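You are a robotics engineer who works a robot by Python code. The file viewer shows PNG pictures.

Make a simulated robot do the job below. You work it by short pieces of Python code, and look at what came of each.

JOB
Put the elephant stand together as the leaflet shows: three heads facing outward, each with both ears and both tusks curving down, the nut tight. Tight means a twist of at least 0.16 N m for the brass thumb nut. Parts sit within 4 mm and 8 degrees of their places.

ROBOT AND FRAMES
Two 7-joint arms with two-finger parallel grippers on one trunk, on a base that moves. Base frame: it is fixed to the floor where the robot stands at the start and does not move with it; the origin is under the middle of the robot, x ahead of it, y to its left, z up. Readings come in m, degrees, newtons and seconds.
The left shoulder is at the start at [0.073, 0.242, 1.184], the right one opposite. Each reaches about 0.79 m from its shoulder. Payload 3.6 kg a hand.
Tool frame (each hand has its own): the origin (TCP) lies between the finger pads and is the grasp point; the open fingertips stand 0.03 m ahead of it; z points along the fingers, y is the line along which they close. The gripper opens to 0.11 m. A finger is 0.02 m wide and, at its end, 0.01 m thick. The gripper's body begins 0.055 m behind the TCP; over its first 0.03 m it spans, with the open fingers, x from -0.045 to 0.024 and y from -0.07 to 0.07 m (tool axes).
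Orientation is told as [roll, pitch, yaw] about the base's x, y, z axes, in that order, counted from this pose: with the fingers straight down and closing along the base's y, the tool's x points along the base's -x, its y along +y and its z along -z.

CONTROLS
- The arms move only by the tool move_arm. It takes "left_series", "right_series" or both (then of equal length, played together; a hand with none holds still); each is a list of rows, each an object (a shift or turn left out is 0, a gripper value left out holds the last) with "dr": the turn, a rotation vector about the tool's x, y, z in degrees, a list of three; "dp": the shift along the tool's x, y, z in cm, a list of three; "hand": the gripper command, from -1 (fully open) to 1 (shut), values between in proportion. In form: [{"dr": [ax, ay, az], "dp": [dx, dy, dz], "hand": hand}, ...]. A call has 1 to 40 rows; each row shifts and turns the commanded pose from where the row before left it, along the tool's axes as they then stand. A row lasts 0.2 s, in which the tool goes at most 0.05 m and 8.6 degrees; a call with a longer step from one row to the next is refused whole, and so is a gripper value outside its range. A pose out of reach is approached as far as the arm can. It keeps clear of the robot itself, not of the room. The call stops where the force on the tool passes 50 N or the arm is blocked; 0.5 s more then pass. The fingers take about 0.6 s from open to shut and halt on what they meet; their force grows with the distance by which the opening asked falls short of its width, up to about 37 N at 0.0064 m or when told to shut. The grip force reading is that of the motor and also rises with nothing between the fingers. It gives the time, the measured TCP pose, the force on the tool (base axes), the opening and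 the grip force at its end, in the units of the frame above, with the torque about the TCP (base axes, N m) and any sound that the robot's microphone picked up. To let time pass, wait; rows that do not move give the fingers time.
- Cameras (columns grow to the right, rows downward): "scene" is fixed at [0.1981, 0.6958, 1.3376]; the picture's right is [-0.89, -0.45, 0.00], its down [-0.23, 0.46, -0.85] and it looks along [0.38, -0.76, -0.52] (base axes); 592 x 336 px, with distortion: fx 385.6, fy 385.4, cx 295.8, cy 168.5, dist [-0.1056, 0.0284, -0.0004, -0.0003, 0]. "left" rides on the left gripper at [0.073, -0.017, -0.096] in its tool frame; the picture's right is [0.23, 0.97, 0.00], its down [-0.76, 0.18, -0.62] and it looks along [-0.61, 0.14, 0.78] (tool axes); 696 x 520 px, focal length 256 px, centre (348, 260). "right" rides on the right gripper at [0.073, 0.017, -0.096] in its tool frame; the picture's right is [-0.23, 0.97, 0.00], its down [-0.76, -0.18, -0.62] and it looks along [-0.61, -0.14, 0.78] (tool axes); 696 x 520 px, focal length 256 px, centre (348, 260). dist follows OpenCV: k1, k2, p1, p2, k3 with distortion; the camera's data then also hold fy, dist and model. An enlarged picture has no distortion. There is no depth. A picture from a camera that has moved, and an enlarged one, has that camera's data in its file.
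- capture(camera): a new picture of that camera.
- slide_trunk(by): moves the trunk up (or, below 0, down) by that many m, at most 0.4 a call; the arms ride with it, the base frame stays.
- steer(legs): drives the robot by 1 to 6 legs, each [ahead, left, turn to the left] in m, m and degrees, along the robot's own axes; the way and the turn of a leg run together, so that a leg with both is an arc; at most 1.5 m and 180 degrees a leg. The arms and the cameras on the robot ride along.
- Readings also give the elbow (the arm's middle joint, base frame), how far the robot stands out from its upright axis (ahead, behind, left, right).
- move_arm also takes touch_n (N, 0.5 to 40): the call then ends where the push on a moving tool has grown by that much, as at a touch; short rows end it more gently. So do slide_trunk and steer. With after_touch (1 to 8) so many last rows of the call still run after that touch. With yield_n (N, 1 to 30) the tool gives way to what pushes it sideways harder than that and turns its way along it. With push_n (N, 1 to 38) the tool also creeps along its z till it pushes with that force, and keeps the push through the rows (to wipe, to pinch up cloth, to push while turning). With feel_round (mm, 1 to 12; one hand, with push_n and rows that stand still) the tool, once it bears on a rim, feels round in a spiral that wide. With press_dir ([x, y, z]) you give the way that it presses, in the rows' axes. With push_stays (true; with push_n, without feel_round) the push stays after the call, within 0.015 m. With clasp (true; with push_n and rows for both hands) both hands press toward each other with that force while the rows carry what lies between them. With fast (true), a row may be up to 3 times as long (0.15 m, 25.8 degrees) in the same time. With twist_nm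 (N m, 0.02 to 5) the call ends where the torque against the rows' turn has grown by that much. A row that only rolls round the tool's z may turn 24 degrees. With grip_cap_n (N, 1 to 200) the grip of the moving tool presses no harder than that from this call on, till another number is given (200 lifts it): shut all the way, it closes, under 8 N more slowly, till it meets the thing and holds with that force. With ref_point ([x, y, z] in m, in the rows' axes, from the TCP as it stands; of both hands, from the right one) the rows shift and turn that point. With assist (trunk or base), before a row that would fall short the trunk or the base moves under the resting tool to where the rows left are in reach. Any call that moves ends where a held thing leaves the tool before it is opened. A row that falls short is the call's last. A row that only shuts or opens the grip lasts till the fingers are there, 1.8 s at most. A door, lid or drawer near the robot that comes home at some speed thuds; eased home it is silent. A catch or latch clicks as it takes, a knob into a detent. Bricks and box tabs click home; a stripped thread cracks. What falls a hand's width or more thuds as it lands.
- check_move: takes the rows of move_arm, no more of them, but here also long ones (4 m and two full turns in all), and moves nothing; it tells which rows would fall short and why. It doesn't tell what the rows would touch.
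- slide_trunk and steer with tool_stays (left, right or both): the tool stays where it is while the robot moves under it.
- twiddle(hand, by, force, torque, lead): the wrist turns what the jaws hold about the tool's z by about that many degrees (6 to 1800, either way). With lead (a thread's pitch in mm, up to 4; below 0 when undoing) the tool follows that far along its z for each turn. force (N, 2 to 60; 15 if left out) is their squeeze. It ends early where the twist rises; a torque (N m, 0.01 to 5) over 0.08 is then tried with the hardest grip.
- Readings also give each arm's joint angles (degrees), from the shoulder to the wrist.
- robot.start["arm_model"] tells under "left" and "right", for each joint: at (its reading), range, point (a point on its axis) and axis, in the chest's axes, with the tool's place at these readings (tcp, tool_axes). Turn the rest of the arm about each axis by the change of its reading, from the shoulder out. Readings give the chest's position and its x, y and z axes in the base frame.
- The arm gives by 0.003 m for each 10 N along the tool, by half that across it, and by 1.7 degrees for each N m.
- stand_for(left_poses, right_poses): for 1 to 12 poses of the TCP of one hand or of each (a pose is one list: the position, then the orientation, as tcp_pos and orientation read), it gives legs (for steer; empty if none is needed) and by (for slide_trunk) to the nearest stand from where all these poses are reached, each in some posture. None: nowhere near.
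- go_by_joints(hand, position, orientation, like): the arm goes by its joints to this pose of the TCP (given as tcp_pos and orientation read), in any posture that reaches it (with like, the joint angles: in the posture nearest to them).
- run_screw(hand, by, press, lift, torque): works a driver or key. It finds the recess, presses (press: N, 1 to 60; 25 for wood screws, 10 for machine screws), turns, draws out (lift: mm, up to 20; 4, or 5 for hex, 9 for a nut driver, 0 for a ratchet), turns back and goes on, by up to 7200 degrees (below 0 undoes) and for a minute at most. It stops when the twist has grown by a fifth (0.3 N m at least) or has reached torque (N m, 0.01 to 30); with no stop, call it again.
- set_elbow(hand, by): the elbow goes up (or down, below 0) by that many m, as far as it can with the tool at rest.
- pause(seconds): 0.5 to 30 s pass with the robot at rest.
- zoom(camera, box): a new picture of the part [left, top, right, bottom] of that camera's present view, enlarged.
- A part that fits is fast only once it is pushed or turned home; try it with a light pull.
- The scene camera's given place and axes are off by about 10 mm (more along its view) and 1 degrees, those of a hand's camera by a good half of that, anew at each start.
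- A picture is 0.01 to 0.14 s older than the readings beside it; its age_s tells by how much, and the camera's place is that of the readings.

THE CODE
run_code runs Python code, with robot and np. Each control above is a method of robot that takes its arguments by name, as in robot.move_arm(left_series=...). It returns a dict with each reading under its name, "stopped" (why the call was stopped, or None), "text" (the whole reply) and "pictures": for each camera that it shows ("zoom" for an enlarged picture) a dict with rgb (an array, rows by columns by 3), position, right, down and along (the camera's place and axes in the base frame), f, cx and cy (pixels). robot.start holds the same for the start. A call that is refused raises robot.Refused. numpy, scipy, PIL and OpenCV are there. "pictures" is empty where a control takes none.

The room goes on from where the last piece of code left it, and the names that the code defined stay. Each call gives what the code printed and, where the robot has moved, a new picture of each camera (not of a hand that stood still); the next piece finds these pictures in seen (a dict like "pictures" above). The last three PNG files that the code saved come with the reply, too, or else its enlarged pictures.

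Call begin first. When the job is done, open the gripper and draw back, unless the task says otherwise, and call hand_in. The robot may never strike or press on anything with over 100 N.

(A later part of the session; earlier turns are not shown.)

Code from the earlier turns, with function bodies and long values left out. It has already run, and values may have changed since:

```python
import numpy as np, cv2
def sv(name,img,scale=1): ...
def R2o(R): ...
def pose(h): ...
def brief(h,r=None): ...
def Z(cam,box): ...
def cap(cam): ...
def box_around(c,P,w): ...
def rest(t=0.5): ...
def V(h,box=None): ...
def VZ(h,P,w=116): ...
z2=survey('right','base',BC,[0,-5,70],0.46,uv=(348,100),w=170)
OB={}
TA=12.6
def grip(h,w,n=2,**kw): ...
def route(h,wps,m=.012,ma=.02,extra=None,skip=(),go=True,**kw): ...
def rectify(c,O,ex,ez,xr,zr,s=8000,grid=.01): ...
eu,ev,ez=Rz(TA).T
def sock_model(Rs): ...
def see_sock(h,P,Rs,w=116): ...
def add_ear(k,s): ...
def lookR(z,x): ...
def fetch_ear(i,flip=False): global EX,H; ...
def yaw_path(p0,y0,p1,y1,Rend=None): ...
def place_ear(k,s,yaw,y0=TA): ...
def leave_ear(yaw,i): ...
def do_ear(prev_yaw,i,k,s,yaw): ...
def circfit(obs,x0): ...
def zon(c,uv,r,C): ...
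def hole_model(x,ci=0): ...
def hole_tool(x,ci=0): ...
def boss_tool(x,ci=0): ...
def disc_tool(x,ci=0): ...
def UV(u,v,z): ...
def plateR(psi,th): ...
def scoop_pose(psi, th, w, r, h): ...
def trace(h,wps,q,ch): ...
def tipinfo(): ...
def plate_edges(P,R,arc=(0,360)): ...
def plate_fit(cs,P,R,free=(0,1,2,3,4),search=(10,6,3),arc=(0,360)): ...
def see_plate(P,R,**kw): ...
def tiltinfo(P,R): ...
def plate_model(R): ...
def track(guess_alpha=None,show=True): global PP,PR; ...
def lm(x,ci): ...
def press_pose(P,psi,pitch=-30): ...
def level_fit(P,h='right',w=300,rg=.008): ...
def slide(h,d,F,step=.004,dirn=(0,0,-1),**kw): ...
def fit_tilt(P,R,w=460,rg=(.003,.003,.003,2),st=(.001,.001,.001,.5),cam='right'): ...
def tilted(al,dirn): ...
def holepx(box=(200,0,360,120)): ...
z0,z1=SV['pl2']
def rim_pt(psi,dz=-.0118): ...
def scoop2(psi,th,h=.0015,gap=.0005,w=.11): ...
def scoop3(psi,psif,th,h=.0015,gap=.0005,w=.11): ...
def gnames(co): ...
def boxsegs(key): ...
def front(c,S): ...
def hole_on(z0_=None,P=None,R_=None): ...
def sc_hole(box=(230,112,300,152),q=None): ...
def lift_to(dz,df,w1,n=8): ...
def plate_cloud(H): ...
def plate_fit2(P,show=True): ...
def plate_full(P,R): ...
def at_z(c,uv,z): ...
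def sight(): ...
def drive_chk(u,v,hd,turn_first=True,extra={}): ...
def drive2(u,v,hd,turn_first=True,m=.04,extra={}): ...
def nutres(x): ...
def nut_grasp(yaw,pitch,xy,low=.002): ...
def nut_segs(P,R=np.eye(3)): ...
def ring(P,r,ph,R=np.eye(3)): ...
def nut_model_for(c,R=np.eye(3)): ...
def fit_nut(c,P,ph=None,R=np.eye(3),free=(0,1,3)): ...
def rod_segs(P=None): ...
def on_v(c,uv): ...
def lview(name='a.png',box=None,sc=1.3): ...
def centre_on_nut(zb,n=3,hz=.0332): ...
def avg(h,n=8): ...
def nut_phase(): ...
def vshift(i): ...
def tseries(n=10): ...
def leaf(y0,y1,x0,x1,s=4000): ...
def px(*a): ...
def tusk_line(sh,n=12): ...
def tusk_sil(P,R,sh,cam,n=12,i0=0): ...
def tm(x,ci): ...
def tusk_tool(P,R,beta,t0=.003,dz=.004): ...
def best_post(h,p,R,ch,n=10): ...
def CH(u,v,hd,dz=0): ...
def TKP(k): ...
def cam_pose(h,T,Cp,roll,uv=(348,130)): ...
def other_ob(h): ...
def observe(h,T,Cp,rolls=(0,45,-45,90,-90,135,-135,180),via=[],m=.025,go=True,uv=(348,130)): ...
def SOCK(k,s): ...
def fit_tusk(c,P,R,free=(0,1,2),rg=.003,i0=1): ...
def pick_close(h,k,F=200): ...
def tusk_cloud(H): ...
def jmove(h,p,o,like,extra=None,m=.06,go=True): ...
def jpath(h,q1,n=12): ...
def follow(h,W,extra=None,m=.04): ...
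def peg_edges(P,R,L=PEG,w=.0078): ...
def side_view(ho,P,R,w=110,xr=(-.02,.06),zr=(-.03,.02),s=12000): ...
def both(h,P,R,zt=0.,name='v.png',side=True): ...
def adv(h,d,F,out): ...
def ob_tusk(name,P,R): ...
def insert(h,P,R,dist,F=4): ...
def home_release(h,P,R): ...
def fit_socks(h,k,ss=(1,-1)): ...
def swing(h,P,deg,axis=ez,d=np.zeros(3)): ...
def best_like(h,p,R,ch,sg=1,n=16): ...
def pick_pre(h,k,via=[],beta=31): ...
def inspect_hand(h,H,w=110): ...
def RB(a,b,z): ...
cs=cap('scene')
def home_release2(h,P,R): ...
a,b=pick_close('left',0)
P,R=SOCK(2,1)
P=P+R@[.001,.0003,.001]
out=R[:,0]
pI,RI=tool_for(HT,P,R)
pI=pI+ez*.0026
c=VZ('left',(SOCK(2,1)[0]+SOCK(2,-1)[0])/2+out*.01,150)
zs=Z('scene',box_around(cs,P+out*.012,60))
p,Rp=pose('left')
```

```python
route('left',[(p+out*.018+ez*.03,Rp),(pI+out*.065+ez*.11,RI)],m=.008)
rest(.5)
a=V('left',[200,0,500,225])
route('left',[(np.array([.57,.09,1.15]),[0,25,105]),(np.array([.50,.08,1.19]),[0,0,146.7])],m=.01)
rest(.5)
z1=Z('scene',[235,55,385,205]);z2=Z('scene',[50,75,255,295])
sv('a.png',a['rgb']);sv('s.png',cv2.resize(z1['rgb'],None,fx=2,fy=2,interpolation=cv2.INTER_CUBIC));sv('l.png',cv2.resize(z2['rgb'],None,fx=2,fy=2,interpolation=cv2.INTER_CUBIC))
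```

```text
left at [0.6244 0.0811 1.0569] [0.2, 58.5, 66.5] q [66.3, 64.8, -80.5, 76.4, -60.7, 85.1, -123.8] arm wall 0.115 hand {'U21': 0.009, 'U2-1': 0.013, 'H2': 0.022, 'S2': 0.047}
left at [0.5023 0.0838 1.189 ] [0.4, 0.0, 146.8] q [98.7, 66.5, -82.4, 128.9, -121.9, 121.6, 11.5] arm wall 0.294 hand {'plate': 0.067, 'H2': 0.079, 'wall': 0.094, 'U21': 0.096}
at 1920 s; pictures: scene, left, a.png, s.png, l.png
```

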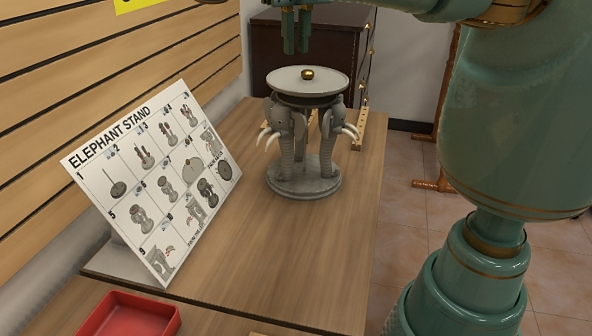

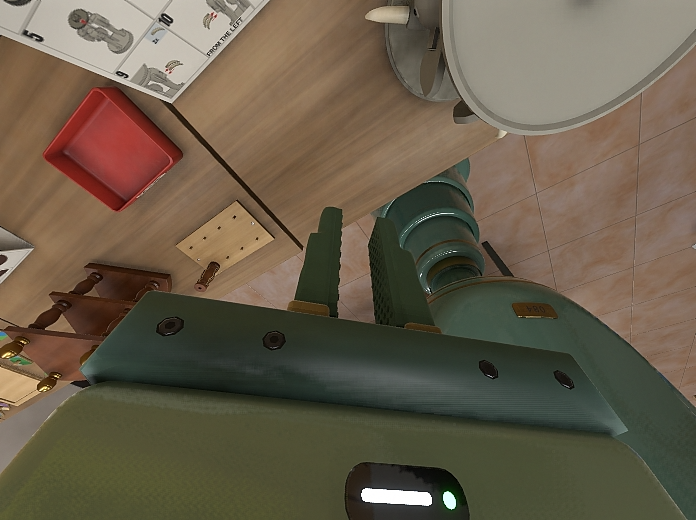

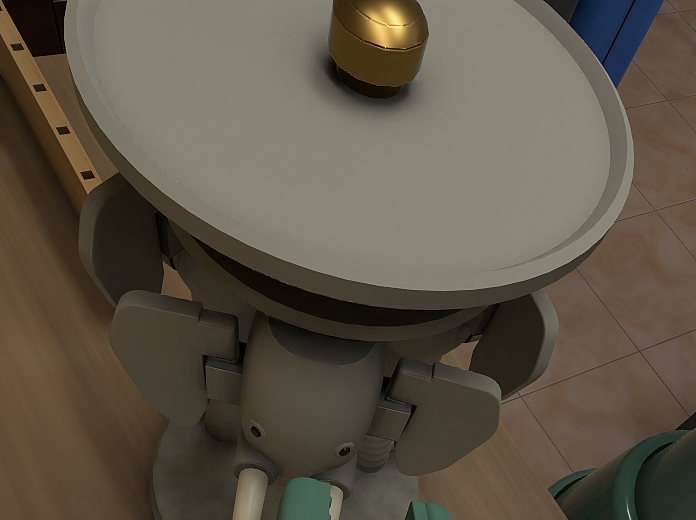

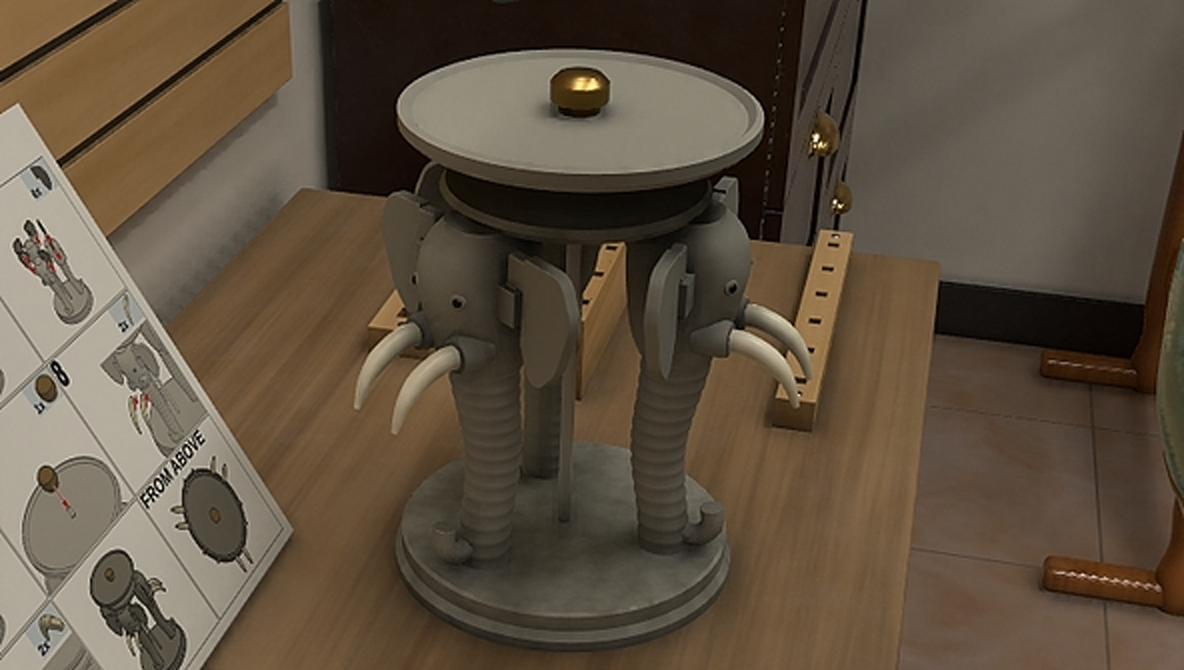

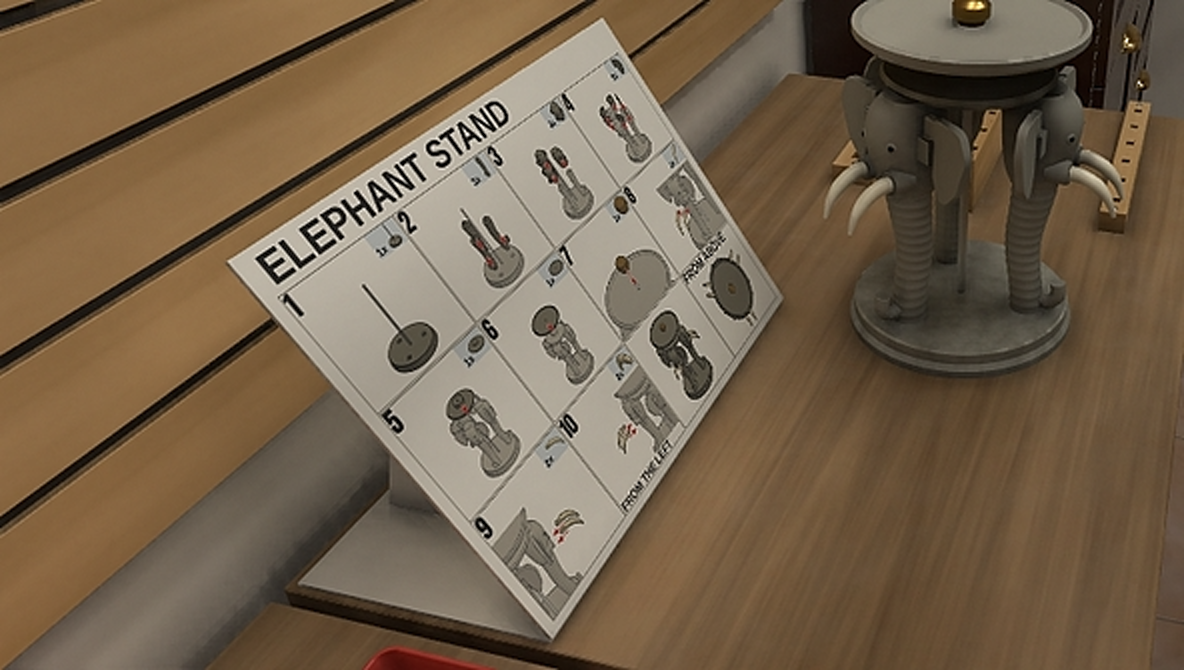

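```python
PB=(SOCK(1,1)[0]+SOCK(1,-1)[0])/2;RBk=SOCK(1,1)[1];print(PB,RBk[:,0],RBk[:,1])
res={}
for i,Cp in enumerate([PB-RBk[:,1]*.24+RBk[:,0]*.05+ez*.03,PB-RBk[:,1]*.22+RBk[:,0]*.08+ez*.06,PB-RBk[:,1]*.2+RBk[:,0]*.12+ez*.05]):
    print(Cp.round(3))
    try: b=observe('right',PB+RBk[:,0]*.01,Cp,go=False,m=.04)
    except Exception as e: print(e)
    else:
        res[i]=b
        for bb in b[:2]: print(bb[1],bb[2][-1][0],R2o(bb[2][-1][1]),bb[3],bb[4])
```

```text
[ 0.6201 -0.1854  0.9336] [ 0.5915 -0.8063 -0.    ] [0.8063 0.5915 0.    ]
[ 0.456 -0.368  0.964]
[(np.float64(0.07), -135), (0.046, 180)]
-135 [ 0.5702 -0.3162  0.9733] [ 72.672  -41.7121 -22.6614] {'E1-1': 0.072, 'U1-1': 0.074, 'H1': 0.078, 'S1': 0.085} ({'tusks': 0.188, 'table': 0.211, 'E1-1': 0.219}, array([  39.,    5.,  -10.,   48., -117.,   88.,  108.]), np.float64(0.0))
180 [ 0.5507 -0.2928  0.9985] [  2.6015 -71.9348  45.729 ] {'E1-1': 0.046, 'plate': 0.058, 'H1': 0.065, 'S1': 0.068} ({'E1-1': 0.203, 'plate': 0.204, 'E01': 0.205}, array([  29.,   12.,  -21.,   76., -115.,   70.,   91.]), np.float64(0.0))
[ 0.49  -0.38   0.994]
[(np.float64(0.062), -135), (0.051, 180), (np.float64(0.038), 0)]
-135 [ 0.5957 -0.3126  0.9879] [ 63.6953 -38.577   -8.677 ] {'U1-1': 0.065, 'H1': 0.07, 'E1-1': 0.08, 'plate': 0.084} ({'plate': 0.212, 'E1-1': 0.213, 'cab': 0.217}, array([  55.,    2.,  -14.,   27., -125.,   95.,  101.]), np.float64(0.0))
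180 [ 0.575  -0.2896  1.0125] [  2.6015 -64.3956  53.9168] {'plate': 0.051, 'H1': 0.053, 'E1-1': 0.055, 'S1': 0.067} ({'plate': 0.198, 'E1-1': 0.203, 'E01': 0.211}, array([  40.,   10.,  -24.,   66., -123.,   82.,   87.]), np.float64(0.0))
[ 0.53  -0.4    0.984]
[(0.054, 180)]
180 [ 0.5954 -0.296   1.0072] [  2.6015 -66.6081  65.0775] {'H1': 0.054, 'plate': 0.061, 'U1-1': 0.064, 'E1-1': 0.068} ({'plate': 0.205, 'E1-1': 0.21, 'E01': 0.217}, array([  55.,    5.,  -27.,   35., -116.,   94.,   61.]), np.float64(0.0002))
at 1920 s; pictures: scene
```

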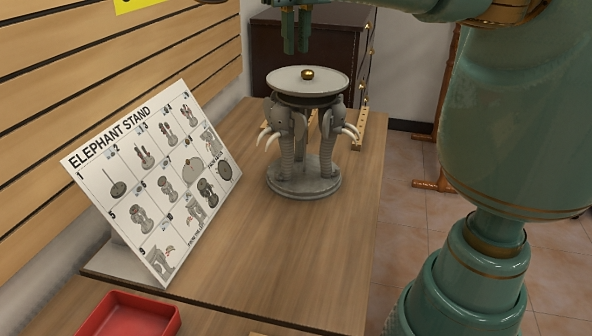

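```python
pk2=pose('right')
other_ob('right')
route('right',res[0][0][2],m=.04);OB.pop('other',None)
rest(1)
z=VZ('right',PB+RBk[:,0]*.015,110)
PB1=SOCK(1,-1)[0]
im=rectify(z,PB1,RBk[:,0],ez,(-.025,.06),(-.04,.025),s=10000,grid=.005)
sv('v.png',im)
c=V('right');z2=VZ('right',np.r_[UV(.525,-.226,1.0)],200);sv('a.png',z2['rgb'])
z3=VZ('right',np.r_[UV(.525,-.226,.80)],200);sv('b.png',z3['rgb'])
```

```text
right at [ 0.57   -0.3124  0.9718] [72.5, -41.6, -22.5] q [38.9, 5.3, -11.7, 48.4, -115.5, 86.4, 108.4] arm tusks 0.187 hand {'E1-1': 0.072, 'U1-1': 0.074, 'H1': 0.078, 'S1': 0.085}
at 1924 s; pictures: scene, right, v.png, a.png, b.png
```

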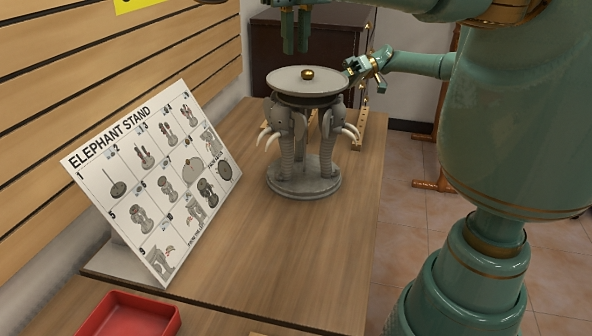

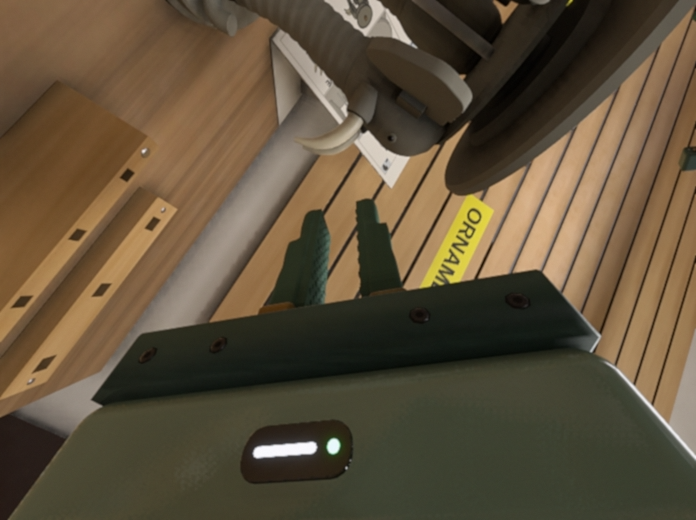

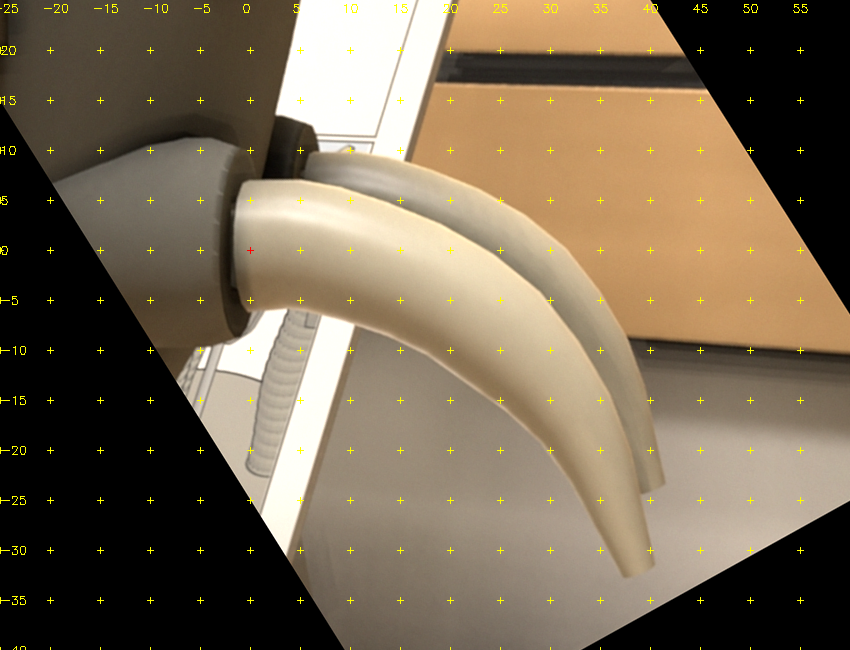

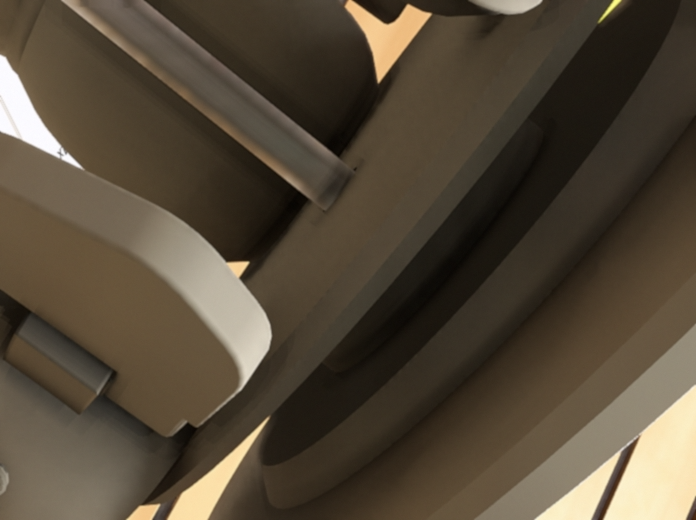

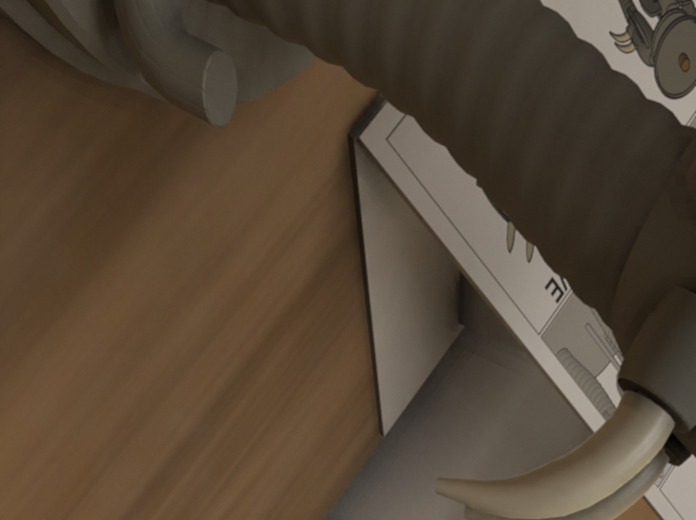

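```python
other_ob('right');p,Rp=pose('right')
route('right',[(p+RBk[:,0]*.05-RBk[:,1]*.05+ez*.04,Rp),pk2],m=.04);OB.pop('other',None)
grip('left',.11);grip('right',.11)
print(drive_chk(-.06,-.1,TA-10,False))
drive2(-.06,-.1,TA-10,turn_first=False)
rest(3)
s0=robot.start['pictures']['scene']['rgb'];s1=cap('scene')['rgb']
sv('v.png',cv2.resize(np.vstack([s0,s1]),None,fx=1.6,fy=1.6,interpolation=cv2.INTER_CUBIC))
z1=Z('scene',[250,60,370,160]);sv('s.png',cv2.resize(z1['rgb'],None,fx=2,fy=2,interpolation=cv2.INTER_CUBIC))
brief('left');brief('right')
```

```text
right at [ 0.2525 -0.5636  1.2004] [0.0, -0.1, 86.4] q [71.6, 79.0, -51.1, 113.0, -138.9, 137.5, 51.4] arm other 0.452 hand {'E1-1': 0.069, 'U1-1': 0.071, 'H1': 0.075, 'S1': 0.081}
left p [0.5017 0.0831 1.19  ] o [0.2, -0.1, 146.6] F [0.6, -0.3, 0.0] T [-0.03, -0.03, -0.01] w 0.1099 g 0.1 stop: None
right p [ 0.2514 -0.5633  1.2003] o [0.1, -0.2, 86.3] F [-0.6, 0.0, 0.5] T [0.02, 0.03, -0.01] w 0.1099 g 0.0 stop: None
{'lhand plate': 0.127, 'lhand nut': 0.167, 'lhand disc': 0.169, 'lhand E0-1': 0.175}
{'lhand plate': 0.127, 'lhand nut': 0.167, 'lhand disc': 0.169, 'lhand E0-1': 0.175}
robot -0.0358 -0.1148 2.3 uv [-0.06   -0.1042] None [0.446, 0.305, 0.581, 0.612]
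left p [0.2947 0.1738 1.1887] o [0.3, -0.1, 172.2] F [-0.7, -0.2, 0.1] T [0.01, 0.0, -0.01] w 0.1099 g 0.1 stop: None
right p [ 0.3486 -0.5151  1.2012] o [0.1, -0.2, 111.9] F [-0.2, 0.5, -0.1] T [0.0, 0.0, -0.01] w 0.1099 g 0.0 stop: None
at 1938 s; pictures: scene, right, left, v.png, s.png
```

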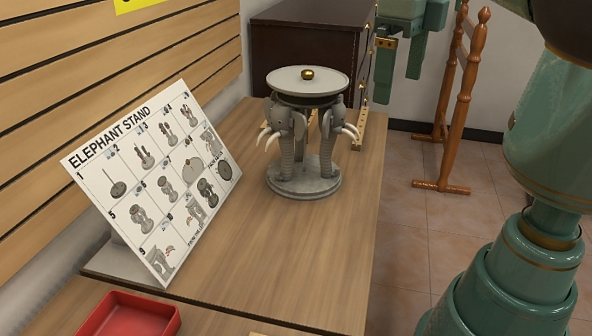

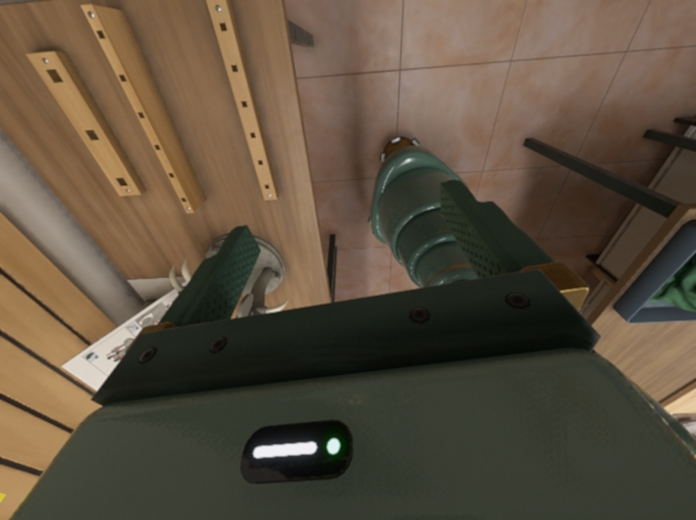

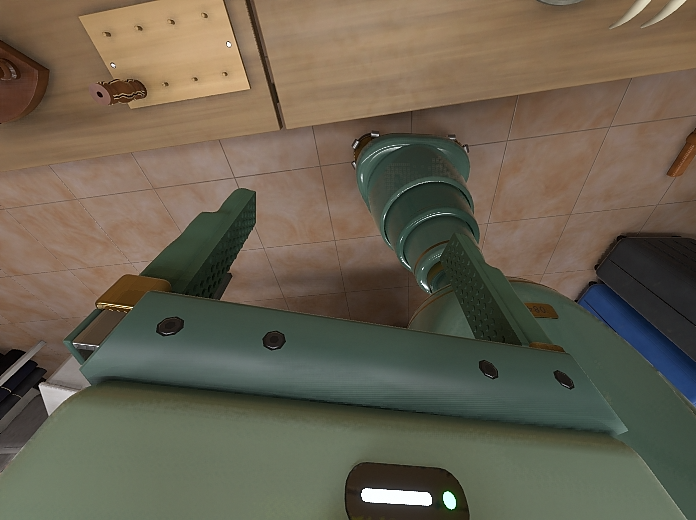

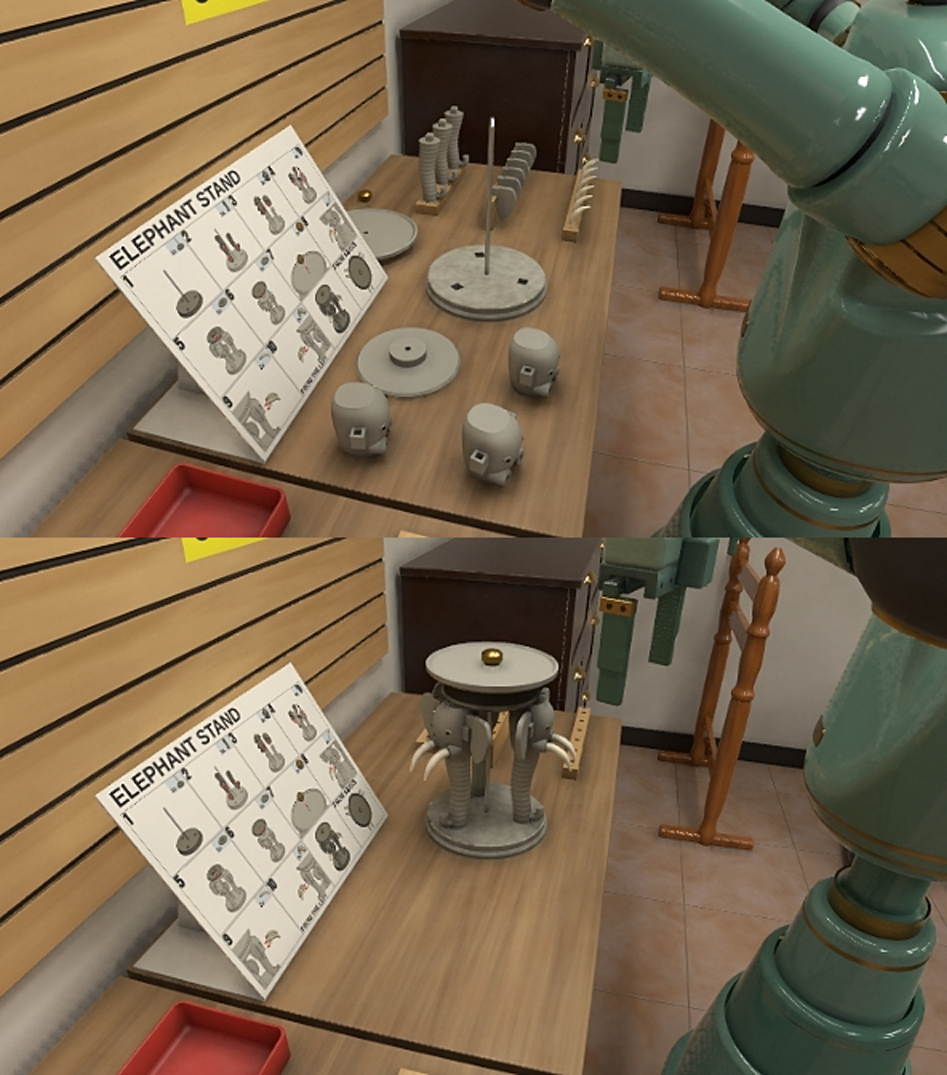

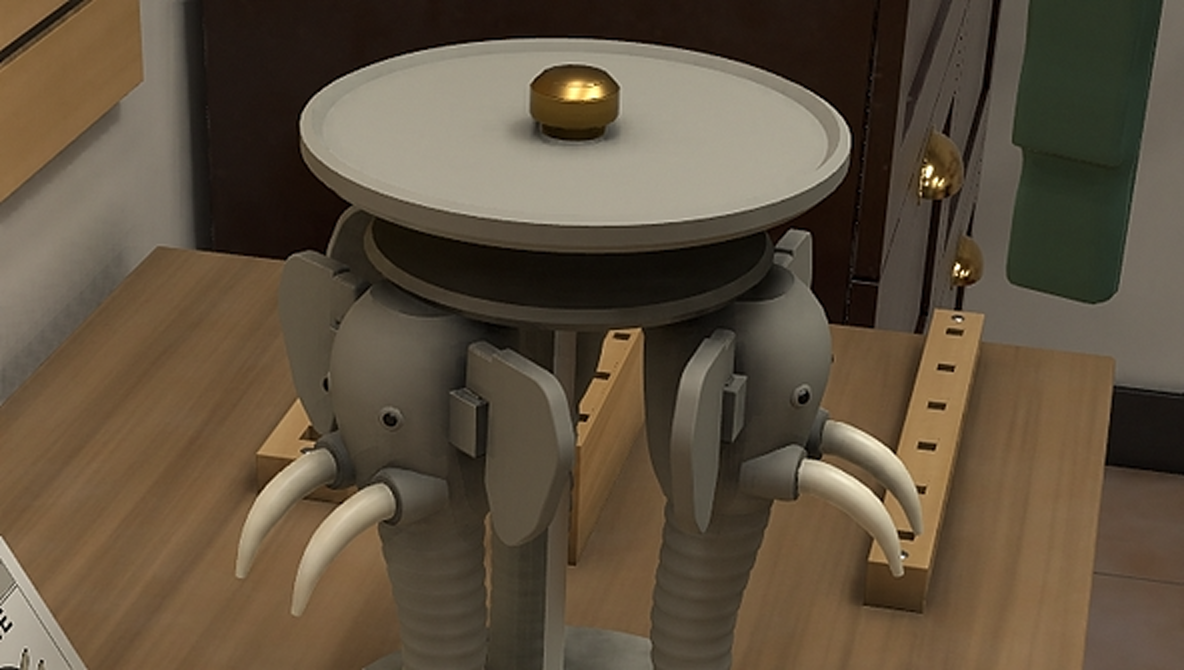

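Request:
hand_in()

```text
Handed in.
```

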